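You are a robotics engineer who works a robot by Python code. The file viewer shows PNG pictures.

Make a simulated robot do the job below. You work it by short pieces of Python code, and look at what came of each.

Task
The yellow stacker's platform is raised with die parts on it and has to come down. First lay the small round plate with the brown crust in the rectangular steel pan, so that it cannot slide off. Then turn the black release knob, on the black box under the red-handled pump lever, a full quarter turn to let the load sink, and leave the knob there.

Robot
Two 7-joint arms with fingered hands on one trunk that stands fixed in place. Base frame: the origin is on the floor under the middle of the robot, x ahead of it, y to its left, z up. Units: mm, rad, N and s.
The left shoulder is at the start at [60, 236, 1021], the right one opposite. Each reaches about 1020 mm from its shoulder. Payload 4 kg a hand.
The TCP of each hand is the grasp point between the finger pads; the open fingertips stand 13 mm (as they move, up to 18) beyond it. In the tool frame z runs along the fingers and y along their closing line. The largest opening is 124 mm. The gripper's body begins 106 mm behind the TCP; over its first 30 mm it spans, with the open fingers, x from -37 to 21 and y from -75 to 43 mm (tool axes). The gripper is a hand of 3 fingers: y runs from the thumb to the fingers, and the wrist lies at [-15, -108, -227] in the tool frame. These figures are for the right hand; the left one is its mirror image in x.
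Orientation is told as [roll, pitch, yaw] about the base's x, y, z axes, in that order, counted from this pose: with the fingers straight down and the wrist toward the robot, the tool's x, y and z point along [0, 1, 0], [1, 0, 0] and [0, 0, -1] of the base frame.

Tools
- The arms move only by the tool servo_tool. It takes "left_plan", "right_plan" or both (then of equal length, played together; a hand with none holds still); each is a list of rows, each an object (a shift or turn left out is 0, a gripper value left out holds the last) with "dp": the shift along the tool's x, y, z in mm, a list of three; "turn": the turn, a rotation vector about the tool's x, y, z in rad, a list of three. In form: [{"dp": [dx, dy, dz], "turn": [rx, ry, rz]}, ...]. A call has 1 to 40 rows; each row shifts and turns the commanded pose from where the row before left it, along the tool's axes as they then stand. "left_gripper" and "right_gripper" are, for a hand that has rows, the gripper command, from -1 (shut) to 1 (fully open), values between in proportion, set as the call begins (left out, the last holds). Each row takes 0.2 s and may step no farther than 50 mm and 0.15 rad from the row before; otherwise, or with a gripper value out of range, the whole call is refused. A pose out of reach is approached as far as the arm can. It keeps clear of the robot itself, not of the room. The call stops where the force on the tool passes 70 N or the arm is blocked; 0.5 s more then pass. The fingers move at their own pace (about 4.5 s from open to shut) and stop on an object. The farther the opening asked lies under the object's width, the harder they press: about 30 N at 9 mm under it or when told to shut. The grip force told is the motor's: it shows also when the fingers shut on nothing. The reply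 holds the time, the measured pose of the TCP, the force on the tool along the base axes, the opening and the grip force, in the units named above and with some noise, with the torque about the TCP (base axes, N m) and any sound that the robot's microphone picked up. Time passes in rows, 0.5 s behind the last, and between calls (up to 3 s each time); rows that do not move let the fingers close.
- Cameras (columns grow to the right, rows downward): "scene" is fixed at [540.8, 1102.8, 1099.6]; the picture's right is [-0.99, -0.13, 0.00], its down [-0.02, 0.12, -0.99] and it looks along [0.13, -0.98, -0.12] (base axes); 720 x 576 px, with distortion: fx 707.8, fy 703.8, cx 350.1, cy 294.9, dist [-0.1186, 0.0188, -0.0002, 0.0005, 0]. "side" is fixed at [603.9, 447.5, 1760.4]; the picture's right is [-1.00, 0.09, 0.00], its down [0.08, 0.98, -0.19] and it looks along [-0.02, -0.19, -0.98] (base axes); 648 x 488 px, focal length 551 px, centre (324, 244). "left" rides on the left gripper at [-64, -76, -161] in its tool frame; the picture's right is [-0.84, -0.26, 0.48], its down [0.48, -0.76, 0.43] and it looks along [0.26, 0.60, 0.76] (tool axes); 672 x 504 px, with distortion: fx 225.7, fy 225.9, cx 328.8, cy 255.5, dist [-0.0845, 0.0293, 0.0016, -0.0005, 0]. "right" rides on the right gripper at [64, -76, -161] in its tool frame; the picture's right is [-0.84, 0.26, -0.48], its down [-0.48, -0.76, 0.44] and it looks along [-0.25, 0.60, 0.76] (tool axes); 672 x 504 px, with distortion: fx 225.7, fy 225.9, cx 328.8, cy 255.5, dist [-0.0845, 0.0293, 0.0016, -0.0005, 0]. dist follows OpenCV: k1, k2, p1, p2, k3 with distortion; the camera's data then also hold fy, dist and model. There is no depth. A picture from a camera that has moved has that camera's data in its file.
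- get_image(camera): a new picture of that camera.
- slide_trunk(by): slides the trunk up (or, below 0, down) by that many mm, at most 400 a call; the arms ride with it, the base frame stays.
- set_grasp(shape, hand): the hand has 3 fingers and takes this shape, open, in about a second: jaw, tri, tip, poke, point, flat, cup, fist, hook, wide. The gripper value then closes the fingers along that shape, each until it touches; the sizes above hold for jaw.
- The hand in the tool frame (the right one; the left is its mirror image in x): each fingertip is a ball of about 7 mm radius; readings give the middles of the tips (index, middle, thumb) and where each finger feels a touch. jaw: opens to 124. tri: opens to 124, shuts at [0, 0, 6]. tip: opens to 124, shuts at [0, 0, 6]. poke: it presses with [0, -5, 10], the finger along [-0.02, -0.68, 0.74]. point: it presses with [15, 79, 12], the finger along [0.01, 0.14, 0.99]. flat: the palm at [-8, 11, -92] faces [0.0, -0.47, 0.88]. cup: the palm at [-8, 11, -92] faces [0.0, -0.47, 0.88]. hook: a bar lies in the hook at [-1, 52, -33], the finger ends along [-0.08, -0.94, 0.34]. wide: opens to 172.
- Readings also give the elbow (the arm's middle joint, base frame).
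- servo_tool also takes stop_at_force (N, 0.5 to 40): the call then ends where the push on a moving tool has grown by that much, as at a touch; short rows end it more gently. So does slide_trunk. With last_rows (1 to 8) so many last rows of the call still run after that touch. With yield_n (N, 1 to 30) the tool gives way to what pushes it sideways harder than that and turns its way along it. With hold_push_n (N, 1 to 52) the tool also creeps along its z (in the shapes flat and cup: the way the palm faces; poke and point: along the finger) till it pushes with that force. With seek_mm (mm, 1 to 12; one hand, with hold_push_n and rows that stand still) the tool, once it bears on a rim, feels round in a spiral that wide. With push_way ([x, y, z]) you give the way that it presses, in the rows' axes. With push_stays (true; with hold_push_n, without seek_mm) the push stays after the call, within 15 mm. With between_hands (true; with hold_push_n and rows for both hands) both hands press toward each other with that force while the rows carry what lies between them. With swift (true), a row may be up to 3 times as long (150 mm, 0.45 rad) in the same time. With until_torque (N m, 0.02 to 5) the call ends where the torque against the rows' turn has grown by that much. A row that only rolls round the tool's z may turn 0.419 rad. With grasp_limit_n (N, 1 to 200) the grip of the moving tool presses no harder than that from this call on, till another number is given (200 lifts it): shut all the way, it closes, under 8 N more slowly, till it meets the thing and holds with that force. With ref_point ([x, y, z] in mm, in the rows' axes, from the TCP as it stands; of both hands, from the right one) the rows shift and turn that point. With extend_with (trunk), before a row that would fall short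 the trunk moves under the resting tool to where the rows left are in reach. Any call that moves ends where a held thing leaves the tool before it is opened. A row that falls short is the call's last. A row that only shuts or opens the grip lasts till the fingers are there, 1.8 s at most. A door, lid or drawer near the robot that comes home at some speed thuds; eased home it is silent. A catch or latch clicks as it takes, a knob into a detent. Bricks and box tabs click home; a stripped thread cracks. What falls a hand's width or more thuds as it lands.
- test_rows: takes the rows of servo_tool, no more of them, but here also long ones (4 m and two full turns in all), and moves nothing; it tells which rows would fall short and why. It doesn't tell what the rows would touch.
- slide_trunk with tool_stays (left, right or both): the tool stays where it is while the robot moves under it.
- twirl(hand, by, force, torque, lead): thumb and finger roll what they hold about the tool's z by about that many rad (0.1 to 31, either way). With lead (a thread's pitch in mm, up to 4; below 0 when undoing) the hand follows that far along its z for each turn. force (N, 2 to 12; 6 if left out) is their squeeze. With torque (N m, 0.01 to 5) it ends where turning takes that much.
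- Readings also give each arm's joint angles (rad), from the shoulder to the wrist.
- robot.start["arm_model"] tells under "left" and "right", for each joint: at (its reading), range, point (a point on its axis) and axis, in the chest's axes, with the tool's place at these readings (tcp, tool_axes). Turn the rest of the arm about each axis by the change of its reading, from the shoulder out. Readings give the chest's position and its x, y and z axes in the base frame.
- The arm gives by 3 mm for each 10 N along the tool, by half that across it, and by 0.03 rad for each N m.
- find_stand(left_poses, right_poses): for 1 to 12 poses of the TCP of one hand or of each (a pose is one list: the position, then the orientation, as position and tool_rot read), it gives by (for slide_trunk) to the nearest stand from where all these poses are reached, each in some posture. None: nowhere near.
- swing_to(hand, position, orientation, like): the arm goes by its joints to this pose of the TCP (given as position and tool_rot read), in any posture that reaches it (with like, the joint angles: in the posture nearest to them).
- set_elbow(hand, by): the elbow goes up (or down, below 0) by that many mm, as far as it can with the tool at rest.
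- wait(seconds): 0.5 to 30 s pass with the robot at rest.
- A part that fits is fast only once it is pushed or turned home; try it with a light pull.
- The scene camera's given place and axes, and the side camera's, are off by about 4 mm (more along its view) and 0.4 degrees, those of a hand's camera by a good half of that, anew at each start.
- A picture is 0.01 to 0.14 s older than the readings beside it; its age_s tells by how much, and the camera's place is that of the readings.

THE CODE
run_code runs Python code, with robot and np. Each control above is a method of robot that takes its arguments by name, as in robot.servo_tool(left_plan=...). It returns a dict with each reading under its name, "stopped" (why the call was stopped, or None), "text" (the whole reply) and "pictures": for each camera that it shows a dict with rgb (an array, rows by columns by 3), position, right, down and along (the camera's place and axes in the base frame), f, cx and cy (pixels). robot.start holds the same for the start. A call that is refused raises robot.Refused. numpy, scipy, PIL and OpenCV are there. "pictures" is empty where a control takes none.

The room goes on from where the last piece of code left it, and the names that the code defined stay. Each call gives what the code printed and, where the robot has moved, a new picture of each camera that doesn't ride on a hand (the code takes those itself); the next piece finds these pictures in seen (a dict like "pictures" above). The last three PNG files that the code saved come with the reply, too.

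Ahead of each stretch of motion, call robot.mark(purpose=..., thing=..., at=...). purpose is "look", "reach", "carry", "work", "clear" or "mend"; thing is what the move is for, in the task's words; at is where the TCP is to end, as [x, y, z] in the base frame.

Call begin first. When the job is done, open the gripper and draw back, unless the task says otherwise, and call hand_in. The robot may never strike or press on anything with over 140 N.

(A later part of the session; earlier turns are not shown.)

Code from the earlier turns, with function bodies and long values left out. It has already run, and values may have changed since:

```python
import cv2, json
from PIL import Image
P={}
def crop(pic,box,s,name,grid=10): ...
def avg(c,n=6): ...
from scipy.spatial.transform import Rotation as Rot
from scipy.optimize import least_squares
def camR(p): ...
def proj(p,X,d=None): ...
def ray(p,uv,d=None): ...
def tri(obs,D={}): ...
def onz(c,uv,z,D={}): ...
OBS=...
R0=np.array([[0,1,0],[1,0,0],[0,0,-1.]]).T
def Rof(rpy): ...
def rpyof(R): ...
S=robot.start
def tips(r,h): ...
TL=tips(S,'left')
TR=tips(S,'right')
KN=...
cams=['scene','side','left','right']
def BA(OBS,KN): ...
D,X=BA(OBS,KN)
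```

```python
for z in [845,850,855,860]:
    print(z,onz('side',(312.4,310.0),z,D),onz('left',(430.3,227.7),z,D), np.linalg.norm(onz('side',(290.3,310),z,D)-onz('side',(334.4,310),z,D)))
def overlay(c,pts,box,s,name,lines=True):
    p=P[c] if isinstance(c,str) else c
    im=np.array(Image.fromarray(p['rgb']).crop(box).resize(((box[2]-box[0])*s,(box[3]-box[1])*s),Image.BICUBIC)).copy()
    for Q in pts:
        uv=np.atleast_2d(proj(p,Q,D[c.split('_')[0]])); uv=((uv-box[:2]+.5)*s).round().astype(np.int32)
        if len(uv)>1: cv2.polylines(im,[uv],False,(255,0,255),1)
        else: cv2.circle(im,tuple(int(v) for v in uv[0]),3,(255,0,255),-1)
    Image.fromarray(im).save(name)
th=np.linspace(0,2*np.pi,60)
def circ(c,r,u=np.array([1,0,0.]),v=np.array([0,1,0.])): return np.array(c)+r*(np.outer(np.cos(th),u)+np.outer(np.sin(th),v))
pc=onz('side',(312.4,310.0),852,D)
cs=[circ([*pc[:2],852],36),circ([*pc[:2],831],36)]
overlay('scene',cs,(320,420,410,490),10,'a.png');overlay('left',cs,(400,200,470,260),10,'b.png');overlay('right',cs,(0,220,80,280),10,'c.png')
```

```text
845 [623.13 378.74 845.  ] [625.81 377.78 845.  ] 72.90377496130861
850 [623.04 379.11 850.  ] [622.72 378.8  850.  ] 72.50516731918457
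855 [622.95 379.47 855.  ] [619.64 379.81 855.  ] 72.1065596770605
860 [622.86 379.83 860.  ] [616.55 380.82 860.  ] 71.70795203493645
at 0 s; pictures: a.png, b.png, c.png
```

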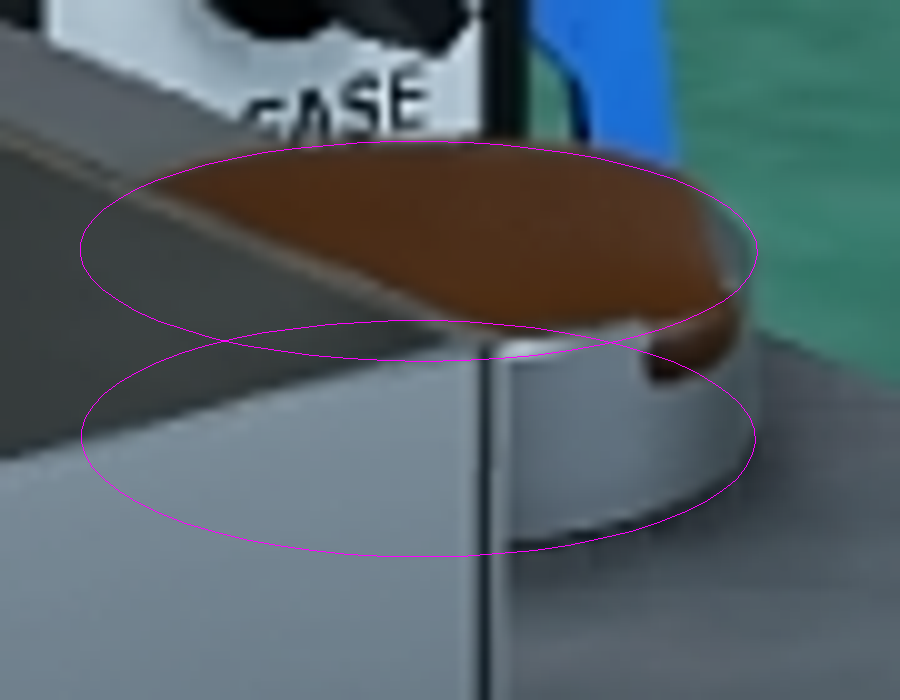

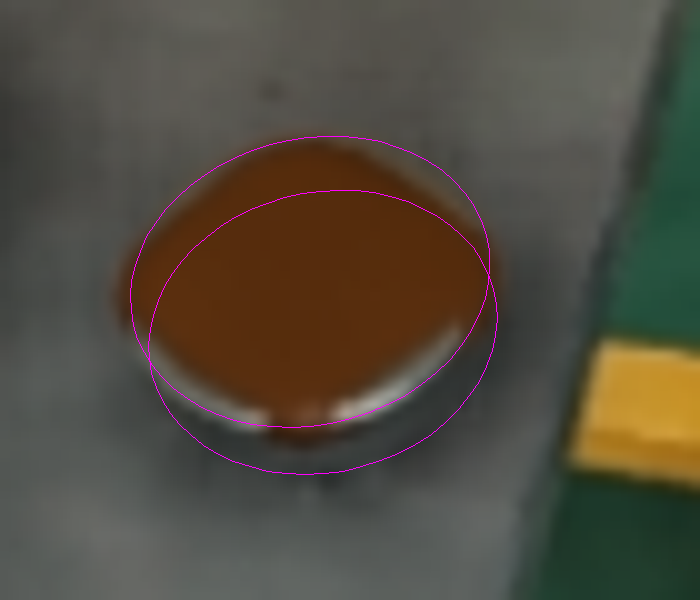

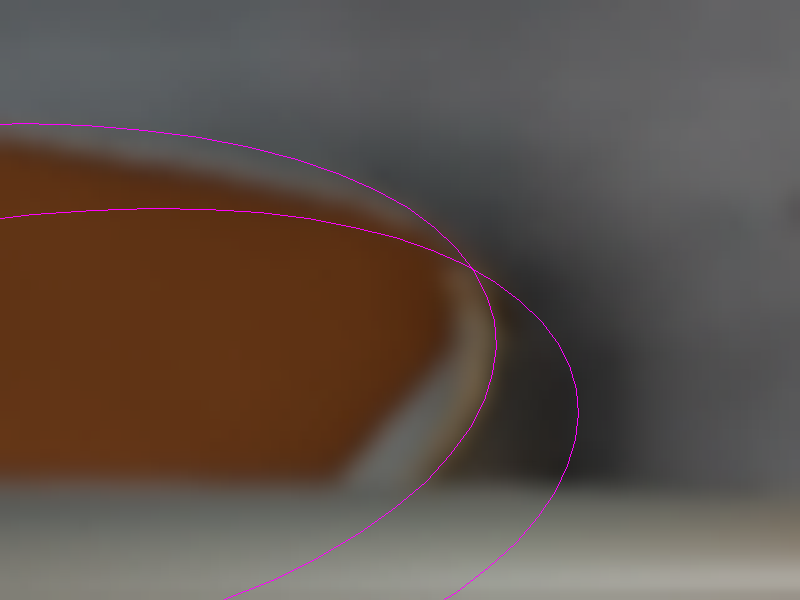

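```python
from scipy.spatial.transform import Slerp
AM=S['arm_model']
def fk(h,q,chest=None,axes=None):
    m=AM[h]; chest=np.array(S['chest position'] if chest is None else chest); A=np.array(S['chest axes'] if axes is None else axes).T
    R=np.eye(3);t=np.zeros(3);pts=[]
    for i in range(7):
        p=np.array(m['point'][i]);a=np.array(m['axis'][i]);a=a/np.linalg.norm(a)
        pts.append(R@p+t)
        Ri=Rot.from_rotvec(a*(q[i]-m['at'][i])).as_matrix()
        t=R@(p-Ri@p)+t;R=R@Ri
    tcp=R@np.array(m['tcp'])+t; Rt=R@np.array(m['tool_axes']).T
    return chest+A@tcp,A@Rt,chest+np.array(pts)@A.T
def ik(h,p,R,q0,w=3):
    rg=np.array(AM[h]['range'])
    def f(q):
        a,b,_=fk(h,q); return np.r_[a-p,300*Rot.from_matrix(b@R.T).as_rotvec(),w*(q-q0)]
    s=least_squares(f,np.clip(q0,rg[:,0]+1e-3,rg[:,1]-1e-3),bounds=(rg[:,0],rg[:,1])); return s.x,np.linalg.norm(s.fun[:6])
L0=np.array([727,37.7,984.7]);L1=np.array([547.2,217.9,1155.6]);ld=(L1-L0)/np.linalg.norm(L1-L0)
for t in [100,110,120,130]: print(t,L1+ld*t,proj(P['side'],L1+ld*t,D['side']))
L2=L1+ld*120
def segd(a,b,c,d):
    u=np.linspace(0,1,60)[:,None]; return np.linalg.norm((a+u*(b-a))[:,None]-(c+u*(d-c))[None],axis=2).min()
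def rows_from(p,R,poses):
    rows=[]
    for p2,R2 in poses:
        rows.append(dict(dp=(R.T@(p2-p)).tolist(),turn=Rot.from_matrix(R.T@R2).as_rotvec().tolist())); p,R=p2,R2
    return rows
def bez(C,u):
    C=[np.array(c,float) for c in C]
    while len(C)>1: C=[a+(b-a)*u for a,b in zip(C,C[1:])]
    return C[0]
def path(C,Ra,Rb,n,r0=0,r1=1):
    sl=Slerp([0,1],Rot.from_matrix([Ra,Rb])); out=[]
    for i in range(1,n+1):
        u=i/n; s=.6*(3*u*u-2*u**3)+.4*u
        out.append((bez(C,s),sl(np.clip((s-r0)/(r1-r0),0,1)).as_matrix()))
    return out
def sim(h,poses,q,every=1):
    for i,(p,R) in enumerate(poses):
        q,e=ik(h,p,R,q); _,_,J=fk(h,q)
        if i%every==0 or i==len(poses)-1: print(p.round(),q,'e%.1f'%e,'el',J[3].round(),'wr',J[5].round(),'lever %.0f'%min(segd(J[4],J[5],L0,L2),segd(J[5],p,L0,L2)))
    return q
pL=np.array(S['left_position']);RL=Rof(S['left_tool_rot']);qL=np.array(S['left_joint angles'])
for yaw in [-25,-40]:
    Rg=Rof([0,0,np.radians(yaw)])
    ps=path([pL,[560,500,1090],[623,379,1000],[623,379,910]],RL,Rg,12,0,.8)
    q=sim('left',ps,qL,2)
    q=sim('left',[(np.array([623,379,852.]),Rg),(np.array([623,379,950.]),Rg),(np.array([715,528,950.]),Rg),(np.array([715,528,856.]),Rg)],q)
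    print(robot.test_rows(left_plan=rows_from(pL,RL,ps)))
```

```text
100 [ 488.56  276.67 1211.34] [424.75 174.88]
110 [ 482.69  282.55 1216.91] [432.1  178.16]
120 [ 476.83  288.43 1222.49] [439.61 181.51]
130 [ 470.97  294.3  1228.06] [447.3  184.95]
[ 447.  525. 1121.] [ 0.3  -0.21 -0.21  1.84  0.04  0.8  -0.68] e0.0 el [  14.  367. 1395.] wr [ 340.  543. 1347.] lever 252
[ 498.  504. 1099.] [ 0.26 -0.1  -0.2   1.81  0.08  0.75 -0.73] e0.0 el [  57.  380. 1393.] wr [ 393.  530. 1326.] lever 229
[ 552.  465. 1062.] [ 0.23  0.03 -0.16  1.79  0.14  0.68 -0.79] e0.0 el [ 109.  389. 1387.] wr [ 450.  503. 1289.] lever 202
[ 594.  422. 1013.] [ 0.22  0.15 -0.12  1.79  0.21  0.6  -0.91] e0.0 el [ 158.  394. 1375.] wr [ 497.  471. 1239.] lever 180
[616. 391. 962.] [ 0.26  0.26 -0.05  1.81  0.29  0.53 -1.05] e0.0 el [ 196.  400. 1359.] wr [ 525.  450. 1189.] lever 156
[623. 380. 922.] [ 0.28  0.32 -0.02  1.84  0.33  0.43 -1.1 ] e0.0 el [ 217.  405. 1347.] wr [ 532.  439. 1149.] lever 148
[623. 379. 910.] [ 0.3   0.34 -0.01  1.85  0.35  0.41 -1.13] e0.0 el [ 222.  408. 1343.] wr [ 532.  438. 1137.] lever 150
[623. 379. 852.] [ 0.42  0.43  0.09  1.89  0.41  0.29 -1.25] e0.0 el [ 245.  428. 1318.] wr [ 532.  438. 1079.] lever 165
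[623. 379. 950.] [ 0.28  0.29  0.    1.82  0.25  0.49 -1.01] e0.0 el [ 205.  402. 1354.] wr [ 532.  438. 1177.] lever 146
[715. 528. 950.] [ 0.46  0.6   0.01  1.19  0.28  0.84 -1.13] e0.1 el [ 290.  448. 1270.] wr [ 624.  587. 1177.] lever 231
[715. 528. 856.] [ 0.53  0.69  0.05  1.27  0.32  0.68 -1.24] e0.0 el [ 306.  466. 1237.] wr [ 624.  587. 1083.] lever 238
{'stopped': None, 'text': 'every row is in reach\nleft fingertips at the last pose, as now bent (base frame): [[681.0, 341.0, 906.0], [688.0, 357.0, 906.0], [559.0, 407.0, 909.0]]', 'every row is in reach': '', 'left fingertips at the last pose, as now bent (base frame)': [[681.0, 341.0, 906.0], [688.0, 357.0, 906.0], [559.0, 407.0, 909.0]], 'pictures': {}}
[ 447.  525. 1121.] [ 0.29 -0.21 -0.22  1.84  0.05  0.8  -0.71] e0.0 el [  15.  368. 1395.] wr [ 340.  545. 1347.] lever 252
[ 498.  504. 1099.] [ 0.25 -0.09 -0.22  1.79  0.13  0.79 -0.82] e0.0 el [  61.  382. 1392.] wr [ 394.  537. 1326.] lever 232
[ 552.  465. 1062.] [ 0.23  0.05 -0.19  1.75  0.23  0.76 -0.99] e0.0 el [ 117.  391. 1384.] wr [ 456.  516. 1289.] lever 209
[ 594.  422. 1013.] [ 0.24  0.19 -0.13  1.73  0.33  0.73 -1.18] e0.0 el [ 171.  397. 1369.] wr [ 509.  490. 1239.] lever 195
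[616. 391. 962.] [ 0.27  0.31 -0.07  1.72  0.4   0.72 -1.36] e0.0 el [ 213.  404. 1349.] wr [ 543.  472. 1189.] lever 172
[623. 380. 922.] [ 0.29  0.37 -0.05  1.75  0.43  0.64 -1.42] e0.0 el [ 232.  409. 1338.] wr [ 550.  460. 1149.] lever 163
[623. 379. 910.] [ 0.3   0.38 -0.04  1.76  0.45  0.61 -1.44] e0.0 el [ 237.  411. 1334.] wr [ 550.  460. 1137.] lever 163
[623. 379. 852.] [ 0.38  0.47  0.02  1.8   0.52  0.52 -1.56] e0.0 el [ 259.  426. 1310.] wr [ 550.  460. 1079.] lever 174
[623. 379. 950.] [ 0.28  0.33 -0.04  1.73  0.39  0.68 -1.35] e0.0 el [ 221.  405. 1345.] wr [ 550.  460. 1177.] lever 162
[715. 528. 950.] [ 0.44  0.68 -0.06  1.03  0.38  1.07 -1.39] e0.1 el [ 312.  448. 1247.] wr [ 642.  609. 1177.] lever 229
[715. 528. 856.] [ 0.5   0.76 -0.03  1.12  0.42  0.92 -1.5 ] e0.0 el [ 326.  463. 1216.] wr [ 642.  609. 1083.] lever 238
{'stopped': None, 'text': 'every row is in reach\nleft fingertips at the last pose, as now bent (base frame): [[669.0, 327.0, 906.0], [680.0, 340.0, 906.0], [569.0, 422.0, 909.0]]', 'every row is in reach': '', 'left fingertips at the last pose, as now bent (base frame)': [[669.0, 327.0, 906.0], [680.0, 340.0, 906.0], [569.0, 422.0, 909.0]], 'pictures': {}}
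at 0 s; pictures: scene, side
```

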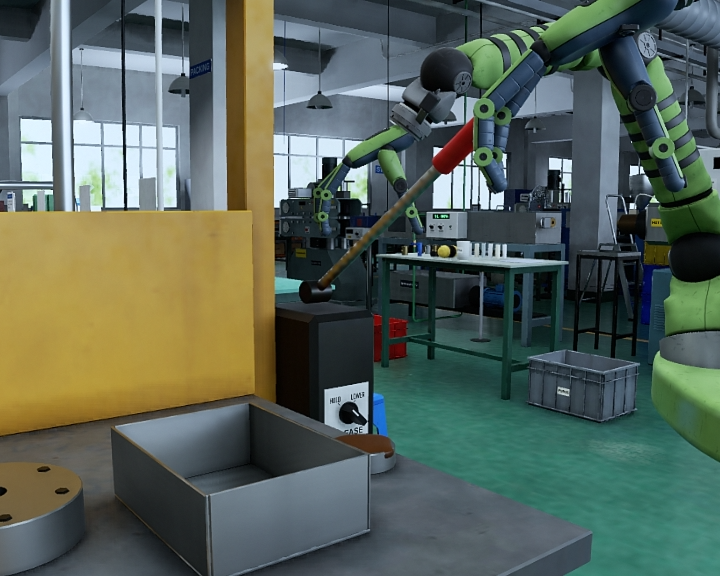

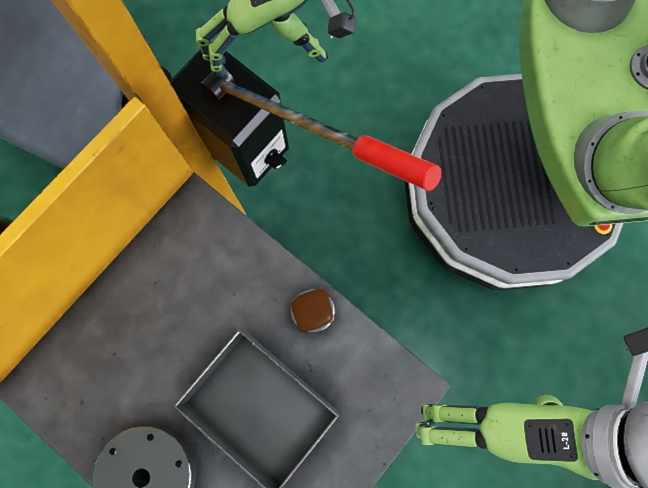

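```python
L2=L1+ld*111
Rg=Rof([0,0,np.radians(-40)])
robot.mark(purpose='reach',thing='small round plate with the brown crust',at=[623,379,852])
ps=path([pL,[565,505,1080],[623,379,990],[623,379,892]],RL,Rg,12,0,.8)
r=robot.servo_tool(left_plan=rows_from(pL,RL,ps),left_gripper=0.55)
cur=ps[-1]
print(r['text'])
P['left_1']=avg('left',3)
Image.fromarray(P['left_1']['rgb']).save('a.png')
cs=[circ([623,379,852],36),circ([623,379,832],36)]
overlay('left_1',cs+[t for t in tips(r,'left')],(270,220,450,400),5,'b.png')
```

```text
t: 3.6
left_position: [623.3, 379.1, 894.0]
left_tool_rot: [-0.001, 0.001, -0.697]
left_force: [0.7, 0.5, 0.1]
left_wrist_torque: [0.01, 0.01, 0.01]
left_opening: 96.0
left_grasp_force: 0.0
left_shape: jaw
left_fingertips: [[-8.2, 55.3, 4.9], [8.7, 54.9, 5.3], [0.5, -56.1, 5.0]]
left_joint angles: [0.291, 0.398, -0.063, 1.782, 0.49, 0.588, -1.491]
left_elbow: [243.2, 412.4, 1330.9]
right_position: [646.3, 54.2, 1074.6]
right_tool_rot: [-0.002, 0.003, -0.001]
right_force: [0.1, 0.0, 0.2]
right_wrist_torque: [-0.01, -0.03, -0.02]
right_opening: 124.0
right_grasp_force: 0.1
right_shape: jaw
right_fingertips: [[8.6, 69.5, 5.1], [-8.2, 68.7, 6.1], [0.0, -68.4, 2.1]]
right_joint angles: [-0.883, 0.595, -0.363, 1.497, -0.602, 0.78, 0.871]
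right_elbow: [231.0, -167.3, 1374.4]
left joints allow a turn about the tool's z of: [2.618, -4.363]
trunk travel left (down, up): [-384.0, 206.0]
chest position: [1.9, 0.6, 1020.7]
chest axes: [[1.0, 0.0, -0.002], [0.0, 1.0, -0.0011], [0.002, 0.0011, 1.0]]
at 4 s; pictures: scene, side, a.png, b.png
```

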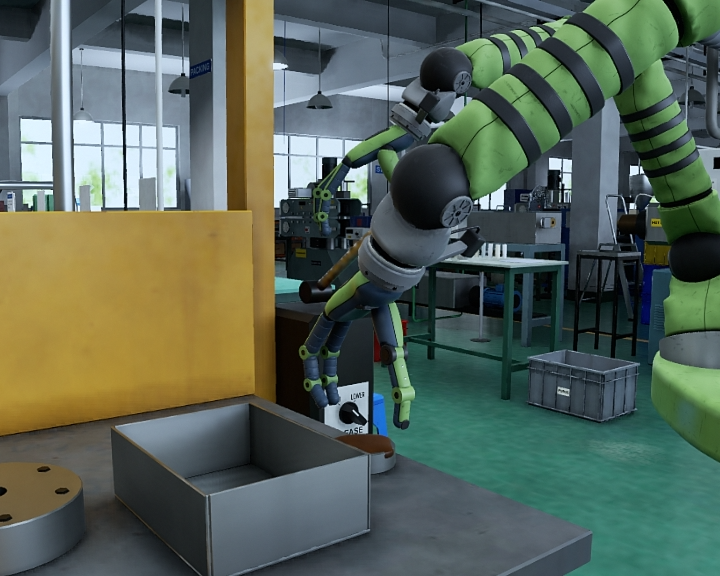

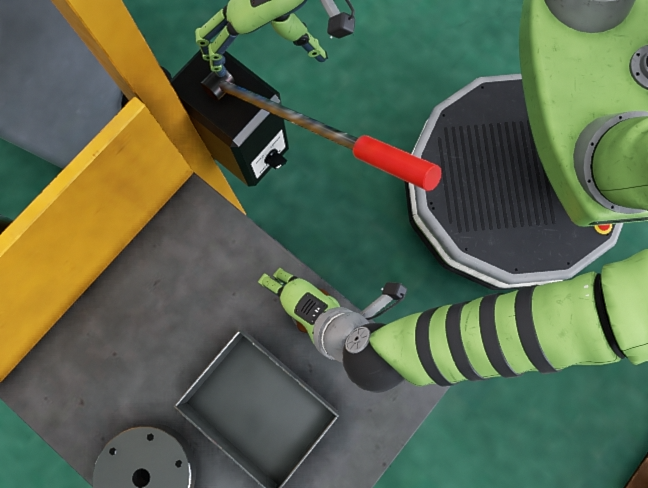

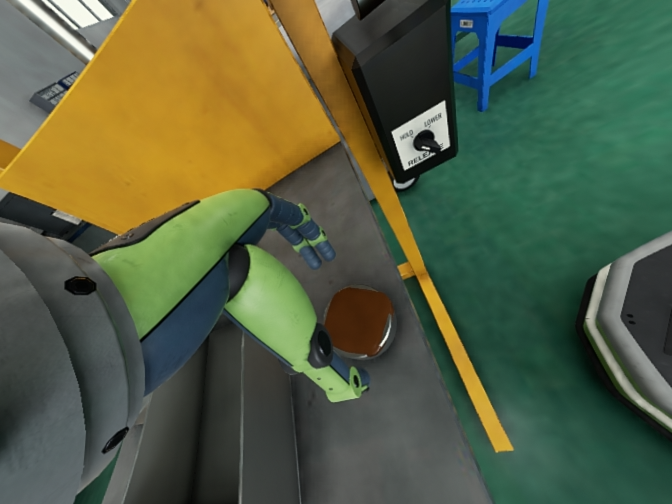

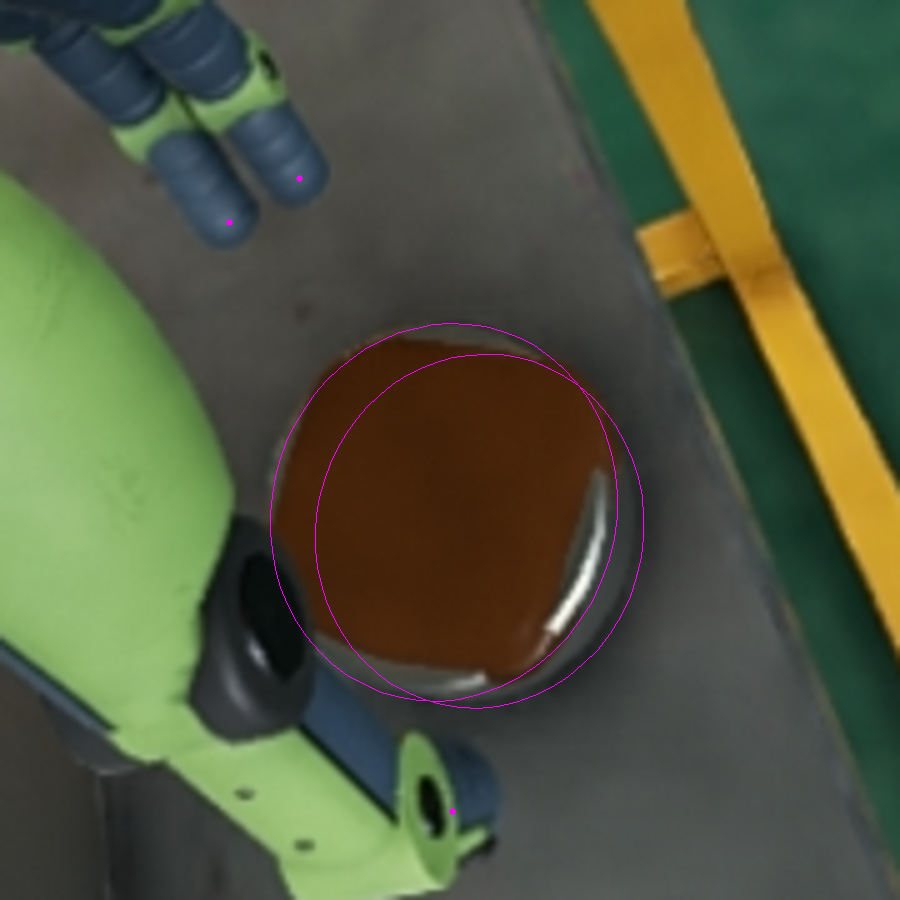

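```python
def rd(r,h='left'):
    print('stopped',r['stopped']); print('\n'.join(l for l in r['text'].split('\n') if not l.startswith('right' if h=='left' else 'left')))
r=robot.get_image(camera='left'); print(r.get('left_position'))
g=np.array([623.7,379.6,847.5])
ps=path([cur[0],g],Rg,Rg,4)
r=robot.servo_tool(left_plan=rows_from(*cur,ps)); cur=ps[-1]; rd(r)
if abs(r['left_force'][2])<5 and abs(r['left_position'][2]-847.5)<2.6:
    r=robot.servo_tool(left_plan=[{}],left_gripper=-1); rd(r)
P['left_2']=avg('left',2)
crop(P['left_2'],(250,220,450,420),4,'a.png',0)
P['scene_2']=avg('scene',2)
crop(P['scene_2'],(290,380,440,500),6,'b.png',0)
```

```text
None
stopped None
t: 4.9
left_position: [621.8, 378.2, 847.6]
left_tool_rot: [-0.003, 0.001, -0.697]
left_force: [-0.1, 0.2, -0.1]
left_wrist_torque: [0.04, 0.04, 0.0]
left_opening: 96.0
left_grasp_force: 0.2
left_shape: jaw
left_fingertips: [[-8.2, 55.3, 4.9], [8.7, 54.9, 5.3], [0.5, -56.1, 5.0]]
left_joint angles: [0.358, 0.464, -0.016, 1.803, 0.546, 0.515, -1.587]
left_elbow: [258.3, 421.7, 1313.3]
left joints allow a turn about the tool's z of: [2.618, -4.538]
trunk travel left (down, up): [-384.0, 206.0]
chest position: [1.9, 0.7, 1020.7]
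chest axes: [[1.0, 0.0, -0.0021], [0.0, 1.0, -0.0011], [0.0021, 0.0011, 1.0]]
stopped None
t: 6.7
left_position: [621.6, 378.3, 849.0]
left_tool_rot: [-0.001, 0.007, -0.697]
left_force: [-2.0, -0.7, 3.2]
left_mean force: [-0.3, 0.13, 0.37]
left_wrist_torque: [0.14, 0.13, 0.03]
left_opening: 77.4
left_grasp_force: 30.3
left_shape: jaw
left_fingertips: [[-9.1, 38.5, 5.4], [9.6, 38.9, 5.0], [0.2, -44.8, 7.4]]
left_touch: [[-6.7, 34.6, 5.2], [8.5, 34.9, 4.7], [-0.1, -33.8, -1.4]]
left_joint angles: [0.351, 0.464, -0.021, 1.803, 0.539, 0.515, -1.578]
left_elbow: [258.0, 420.9, 1312.5]
left joints allow a turn about the tool's z of: [2.618, -4.538]
trunk travel left (down, up): [-384.0, 206.0]
chest position: [1.7, 0.6, 1020.7]
chest axes: [[1.0, 0.0001, -0.0019], [-0.0001, 1.0, -0.001], [0.0019, 0.001, 1.0]]
at 7 s; pictures: scene, side, a.png, b.png
```

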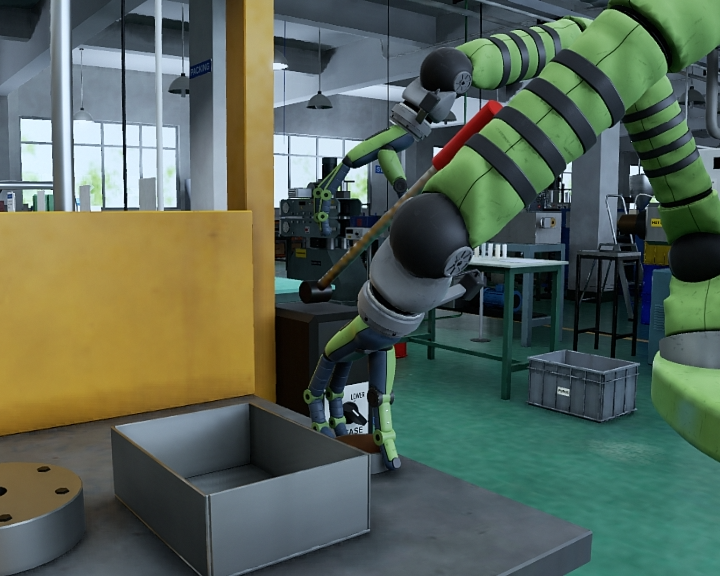

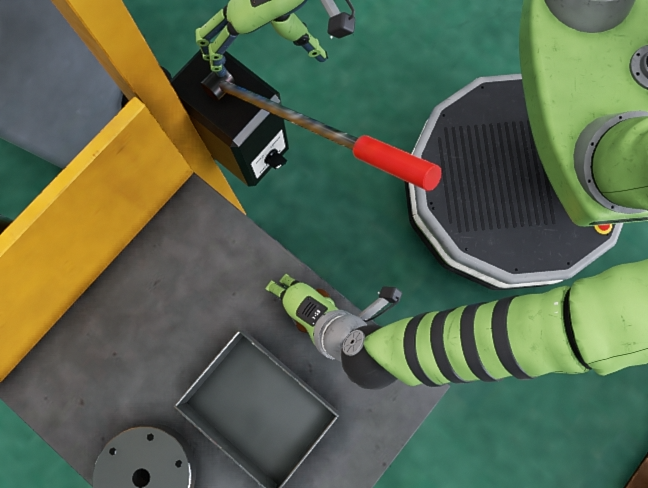

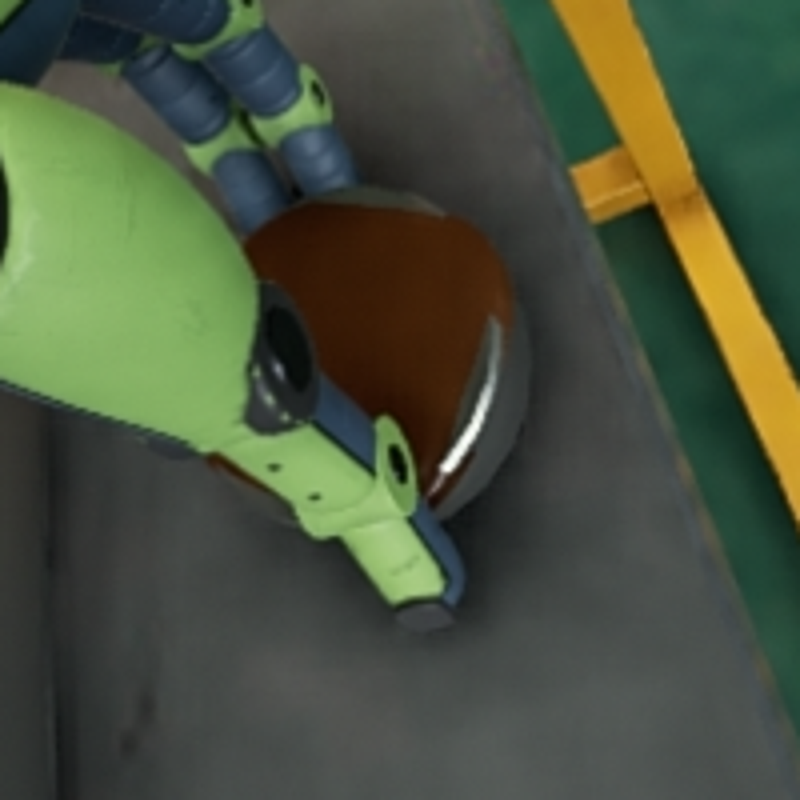

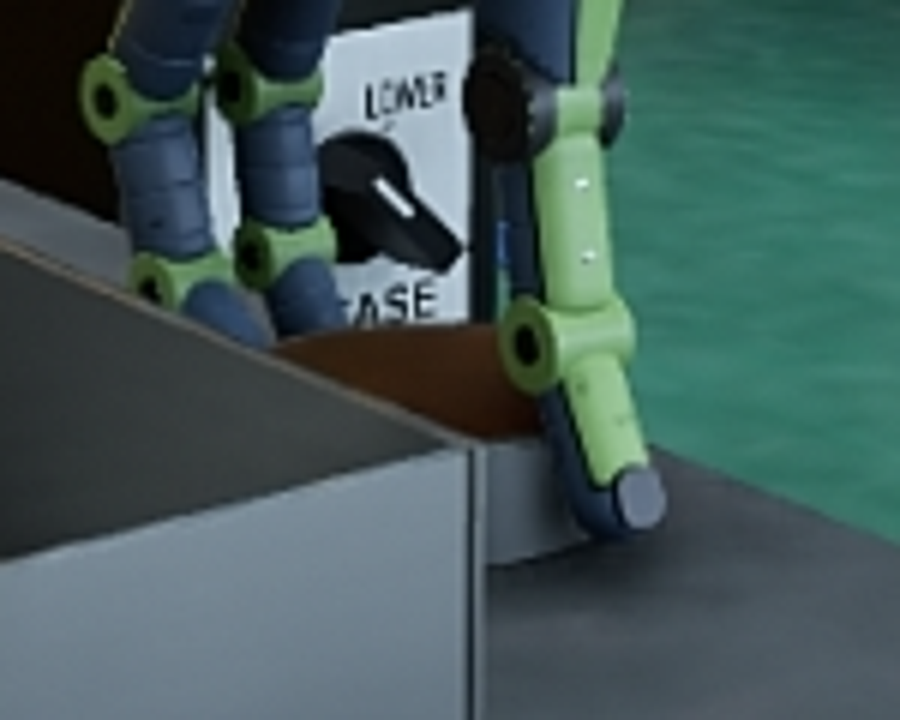

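```python
robot.mark(purpose='carry',thing='small round plate with the brown crust',at=[716,529,852])
ps=path([cur[0],cur[0]+[0,0,18]],Rg,Rg,4)
r=robot.servo_tool(left_plan=rows_from(*cur,ps)); cur=ps[-1]; rd(r)
P['left_2']=avg('left',2)
crop(P['left_2'],(250,220,450,420),4,'a.png',0)
P['scene_2']=avg('scene',2)
crop(P['scene_2'],(290,380,440,500),6,'b.png',0)
```

```text
stopped stopped in row 4 (left hand): the held thing left the tool; the commanded pose is now the measured one
t: 8.2
left_position: [621.7, 379.6, 867.6]
left_tool_rot: [-0.001, 0.004, -0.695]
left_force: [-0.5, 0.4, 0.7]
left_wrist_torque: [0.02, -0.01, -0.03]
left_opening: 10.1
left_grasp_force: 0.0
left_shape: jaw
left_fingertips: [[-5.7, 7.5, 1.6], [9.2, 8.3, 1.7], [1.2, -2.4, 8.4]]
left_joint angles: [0.333, 0.436, -0.033, 1.796, 0.52, 0.543, -1.545]
left_elbow: [252.8, 419.2, 1322.5]
left joints allow a turn about the tool's z of: [2.618, -4.538]
trunk travel left (down, up): [-384.0, 206.0]
chest position: [1.8, 0.6, 1020.6]
chest axes: [[1.0, 0.0001, -0.002], [-0.0001, 1.0, -0.0011], [0.002, 0.0011, 1.0]]
stopped in row 4 (left hand): the held thing left the tool; the commanded pose is now the measured one
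at 8 s; pictures: scene, side, a.png, b.png
```

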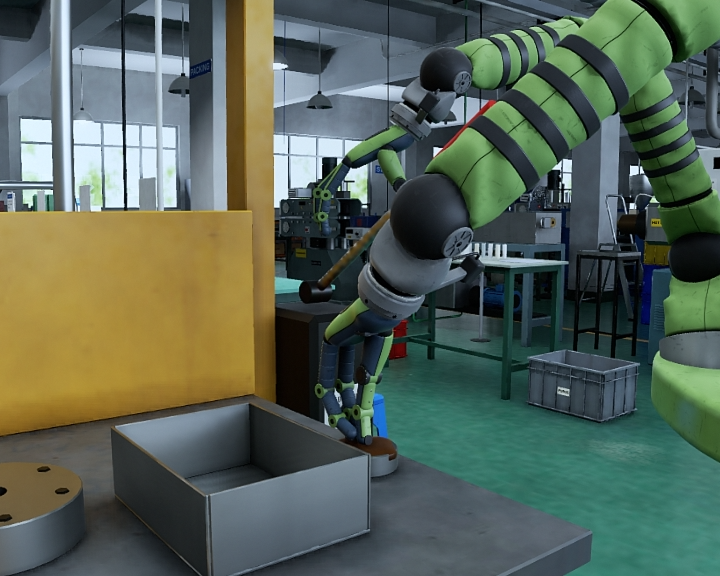

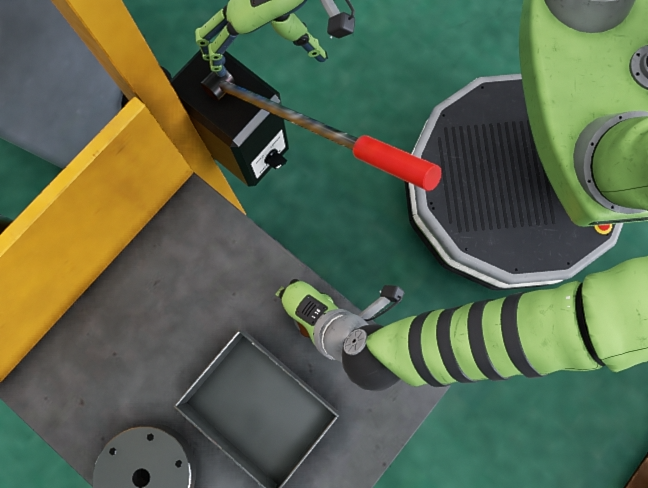

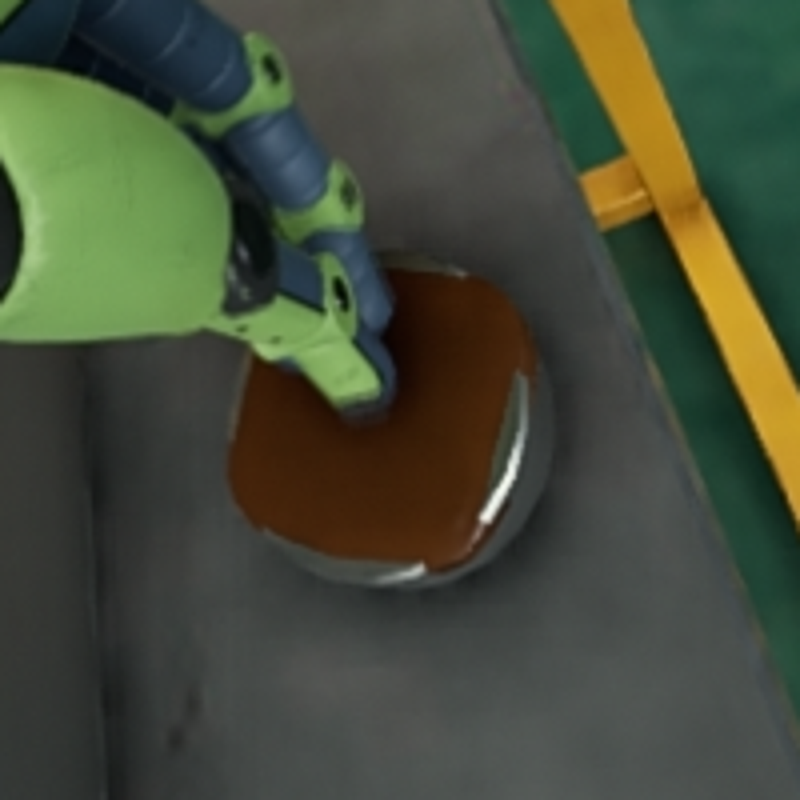

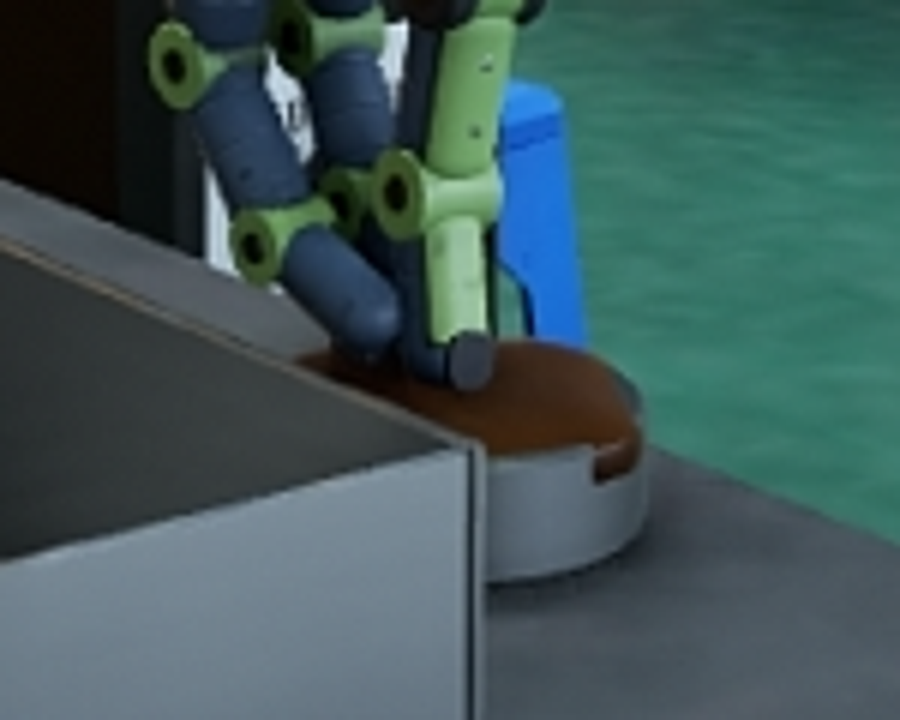

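```python
robot.mark(purpose='mend',thing='small round plate with the brown crust',at=[620,383,846])
cur=(np.array(r['left_position']),Rof(r['left_tool_rot']))
ps=path([cur[0],[620,382.5,871]],cur[1],Rg,3)
r=robot.servo_tool(left_plan=rows_from(*cur,ps)+[{}]*8,left_gripper=70/62-1); cur=ps[-1]; rd(r)
P['left_3']=avg('left',2)
P['scene_3']=avg('scene',2)
cs=[circ([623,379,852],36),circ([623,379,832],36)]
overlay('left_3',cs+[t for t in tips(r,'left')],(270,220,450,400),5,'a.png')
overlay('scene_3',cs+[t for t in tips(r,'left')],(290,320,440,490),6,'b.png')
```

```text
stopped None
t: 10.8
left_position: [619.1, 380.8, 870.5]
left_tool_rot: [-0.001, 0.002, -0.695]
left_force: [0.2, -0.1, 0.3]
left_mean force: [-0.19, 0.0, 0.16]
left_wrist_torque: [-0.01, 0.0, 0.0]
left_opening: 72.0
left_grasp_force: 0.0
left_shape: jaw
left_fingertips: [[-7.4, 42.4, 4.9], [9.0, 41.8, 4.7], [0.2, -43.7, 5.7]]
left_joint angles: [0.335, 0.428, -0.033, 1.798, 0.518, 0.552, -1.545]
left_elbow: [248.5, 416.5, 1322.9]
left joints allow a turn about the tool's z of: [2.618, -4.538]
trunk travel left (down, up): [-384.0, 206.0]
chest position: [1.9, 0.7, 1020.7]
chest axes: [[1.0, 0.0, -0.002], [0.0, 1.0, -0.0011], [0.002, 0.0011, 1.0]]
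at 11 s; pictures: scene, side, a.png, b.png
```

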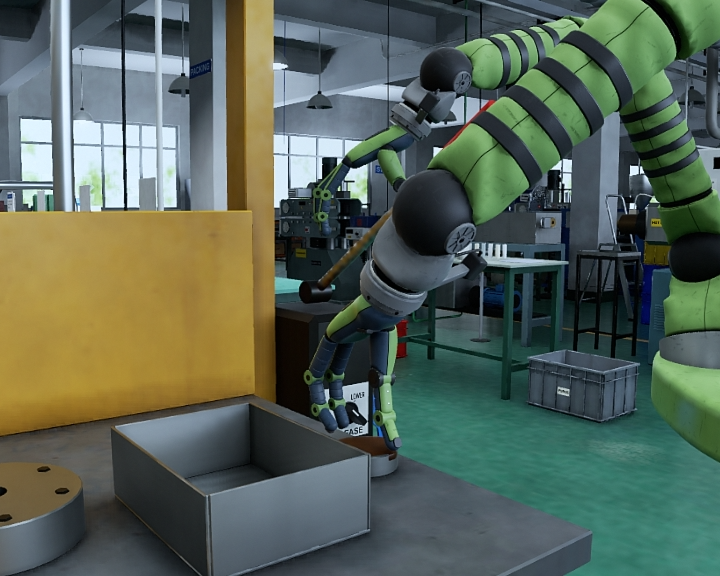

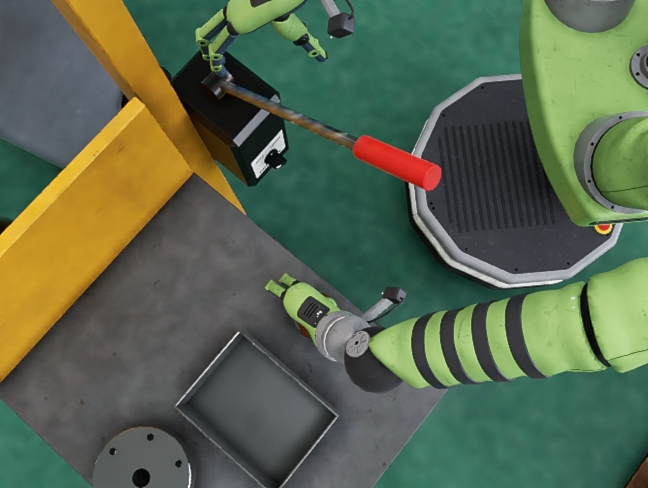

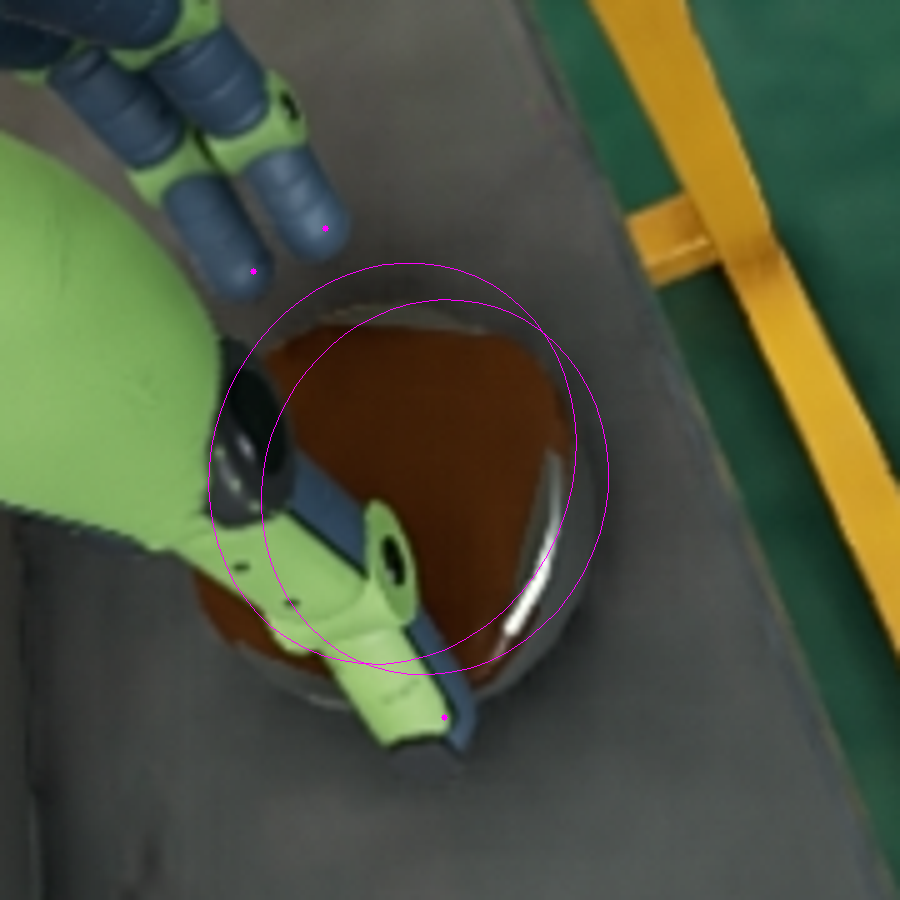

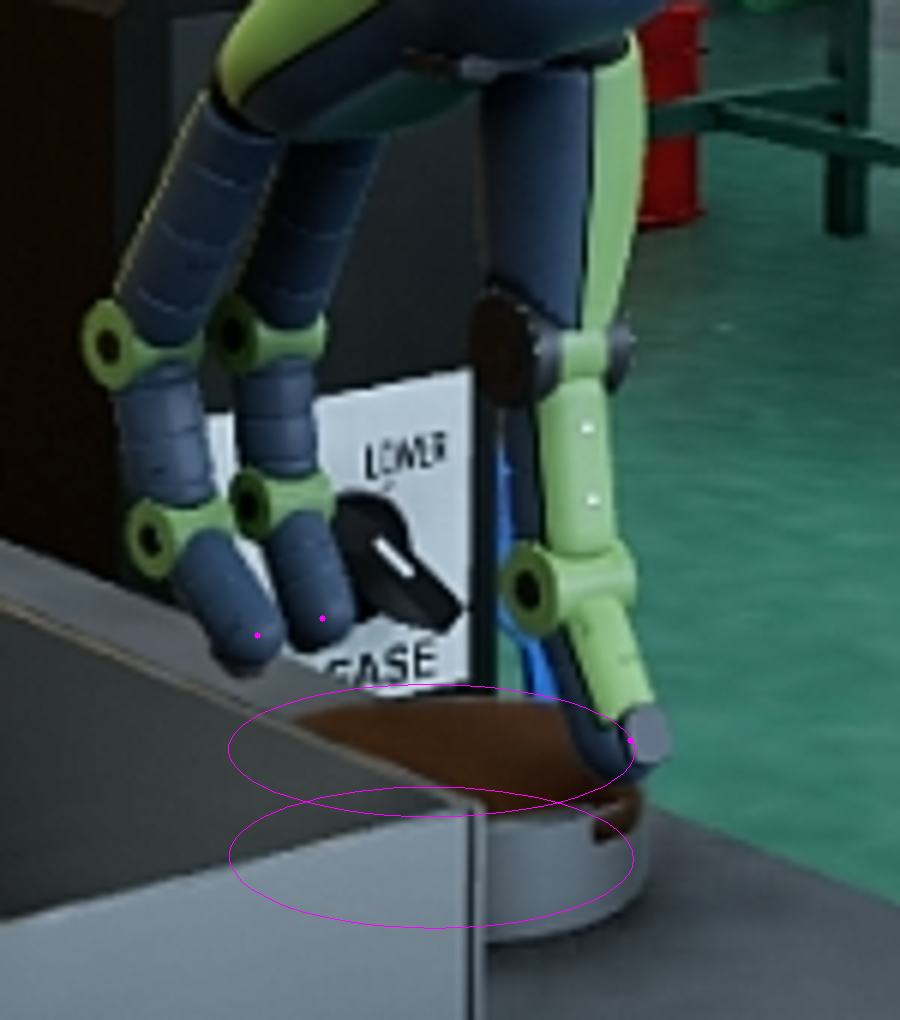

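```python
r3=r
p3=np.array(r3['left_position']);R3=Rof(r3['left_tool_rot'])
ip=R3.T@(tri(dict(left_3=(347.9,332.1),scene_3=(377.2,417.7)),D)-p3); print('IP72',ip)
def tool_on_x(uv,x):
    o,v=ray(P['left_3'],uv,D['left']); o=R3.T@(o-p3); v=R3.T@v; return o+v*(x-o[0])/v[0]
for nm,uv,tip in [(124,(357,378.5),(-68.9,1.7)),(96,(355.9,380.5),(-56.1,5)),('grip',(349,335),(-44.8,7.4)),(72,(347.9,332.1),(-43.7,5.7))]:
    j=tool_on_x(uv,ip[0]); d=np.array(tip)-j[1:]; print(nm,j,np.linalg.norm(d),np.degrees(np.arctan2(-d[0],d[1])))
c=np.array([618.8,385.6]);cs=[circ([*c,852],35.5),circ([*c,832],35.5)]
overlay('left_2',cs,(280,250,420,390),6,'a.png')
overlay('scene_2',cs,(320,420,410,490),10,'b.png')
overlay('left_3',cs,(280,250,420,390),6,'c.png')
```

```text
IP72 [ -2.91 -21.72 -13.16]
124 [ -2.91 -55.71 -14.07] 20.56196139498781 39.91348704101952
96 [ -2.91 -56.9  -16.85] 21.869477195030296 -2.102889420595042
grip [ -2.91 -25.05  -3.52] 22.564617156555762 61.05446877760378
72 [ -2.91 -22.85  -3.86] 22.940951705409557 65.37047320557164
at 11 s; pictures: a.png, b.png, c.png
```

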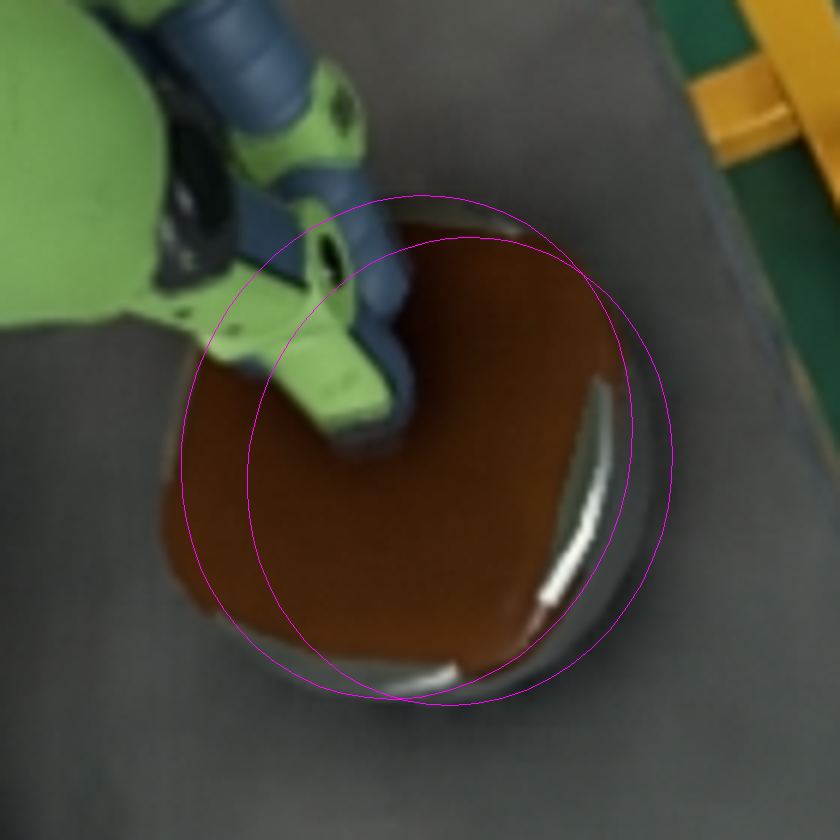

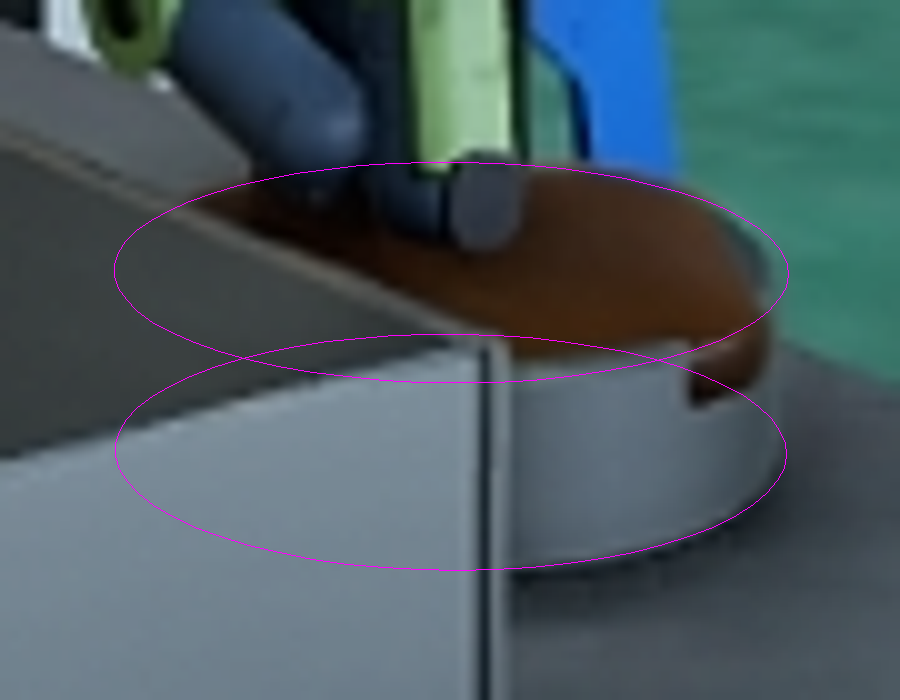

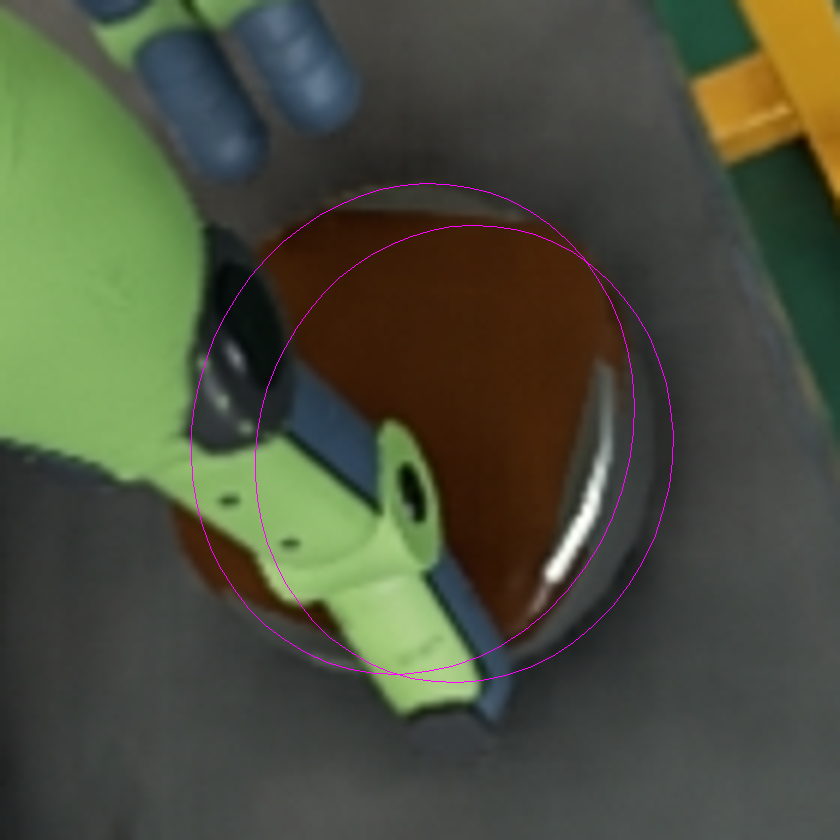

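```python
o,v=ray(P['scene_3'],(377.2,417.7),D['scene']); o=R3.T@(o-p3); v=R3.T@v
for xx in [8,10]:
    print('scene',o+v*(xx-o[0])/v[0])
    for nm,uv,tip in [(124,(357,378.5),(-68.9,1.7)),(96,(355.9,380.5),(-56.1,5)),('grip',(349,335),(-44.8,7.4)),(72,(347.9,332.1),(-43.7,5.7))]:
        j=tool_on_x(uv,-xx); d=np.array(tip)-j[1:]; print(nm,j,np.linalg.norm(d),np.degrees(np.arctan2(-d[0],d[1])))
c=np.array([620.6,387.4]);cs=[circ([*c,852],35.5),circ([*c,832],35.5)]
overlay('left_2',cs,(280,250,420,390),6,'a.png')
overlay('scene_2',cs,(320,420,410,490),10,'b.png')
```

```text
scene [  8.   -26.56 -18.8 ]
124 [ -8.   -57.42 -27.07] 30.97508196512149 21.7532339526089
96 [ -8.   -58.51 -29.61] 34.69257656859205 -3.9852965599869887
grip [ -8.   -29.46 -17.44] 29.200628448657326 31.701433081452656
72 [ -8.   -27.44 -17.75] 28.538448180035523 34.73112459736075
scene [ 10.   -28.58 -19.65]
124 [-10.   -58.09 -32.17] 35.5554797638445 17.694534578625124
96 [-10.   -59.14 -34.62] 39.73359938299862 -4.3920764002186
grip [-10.   -31.18 -22.91] 33.22912601003538 24.19073994289765
72 [-10.   -29.25 -23.21] 32.32184769380604 26.56518693681075
at 11 s; pictures: a.png, b.png
```

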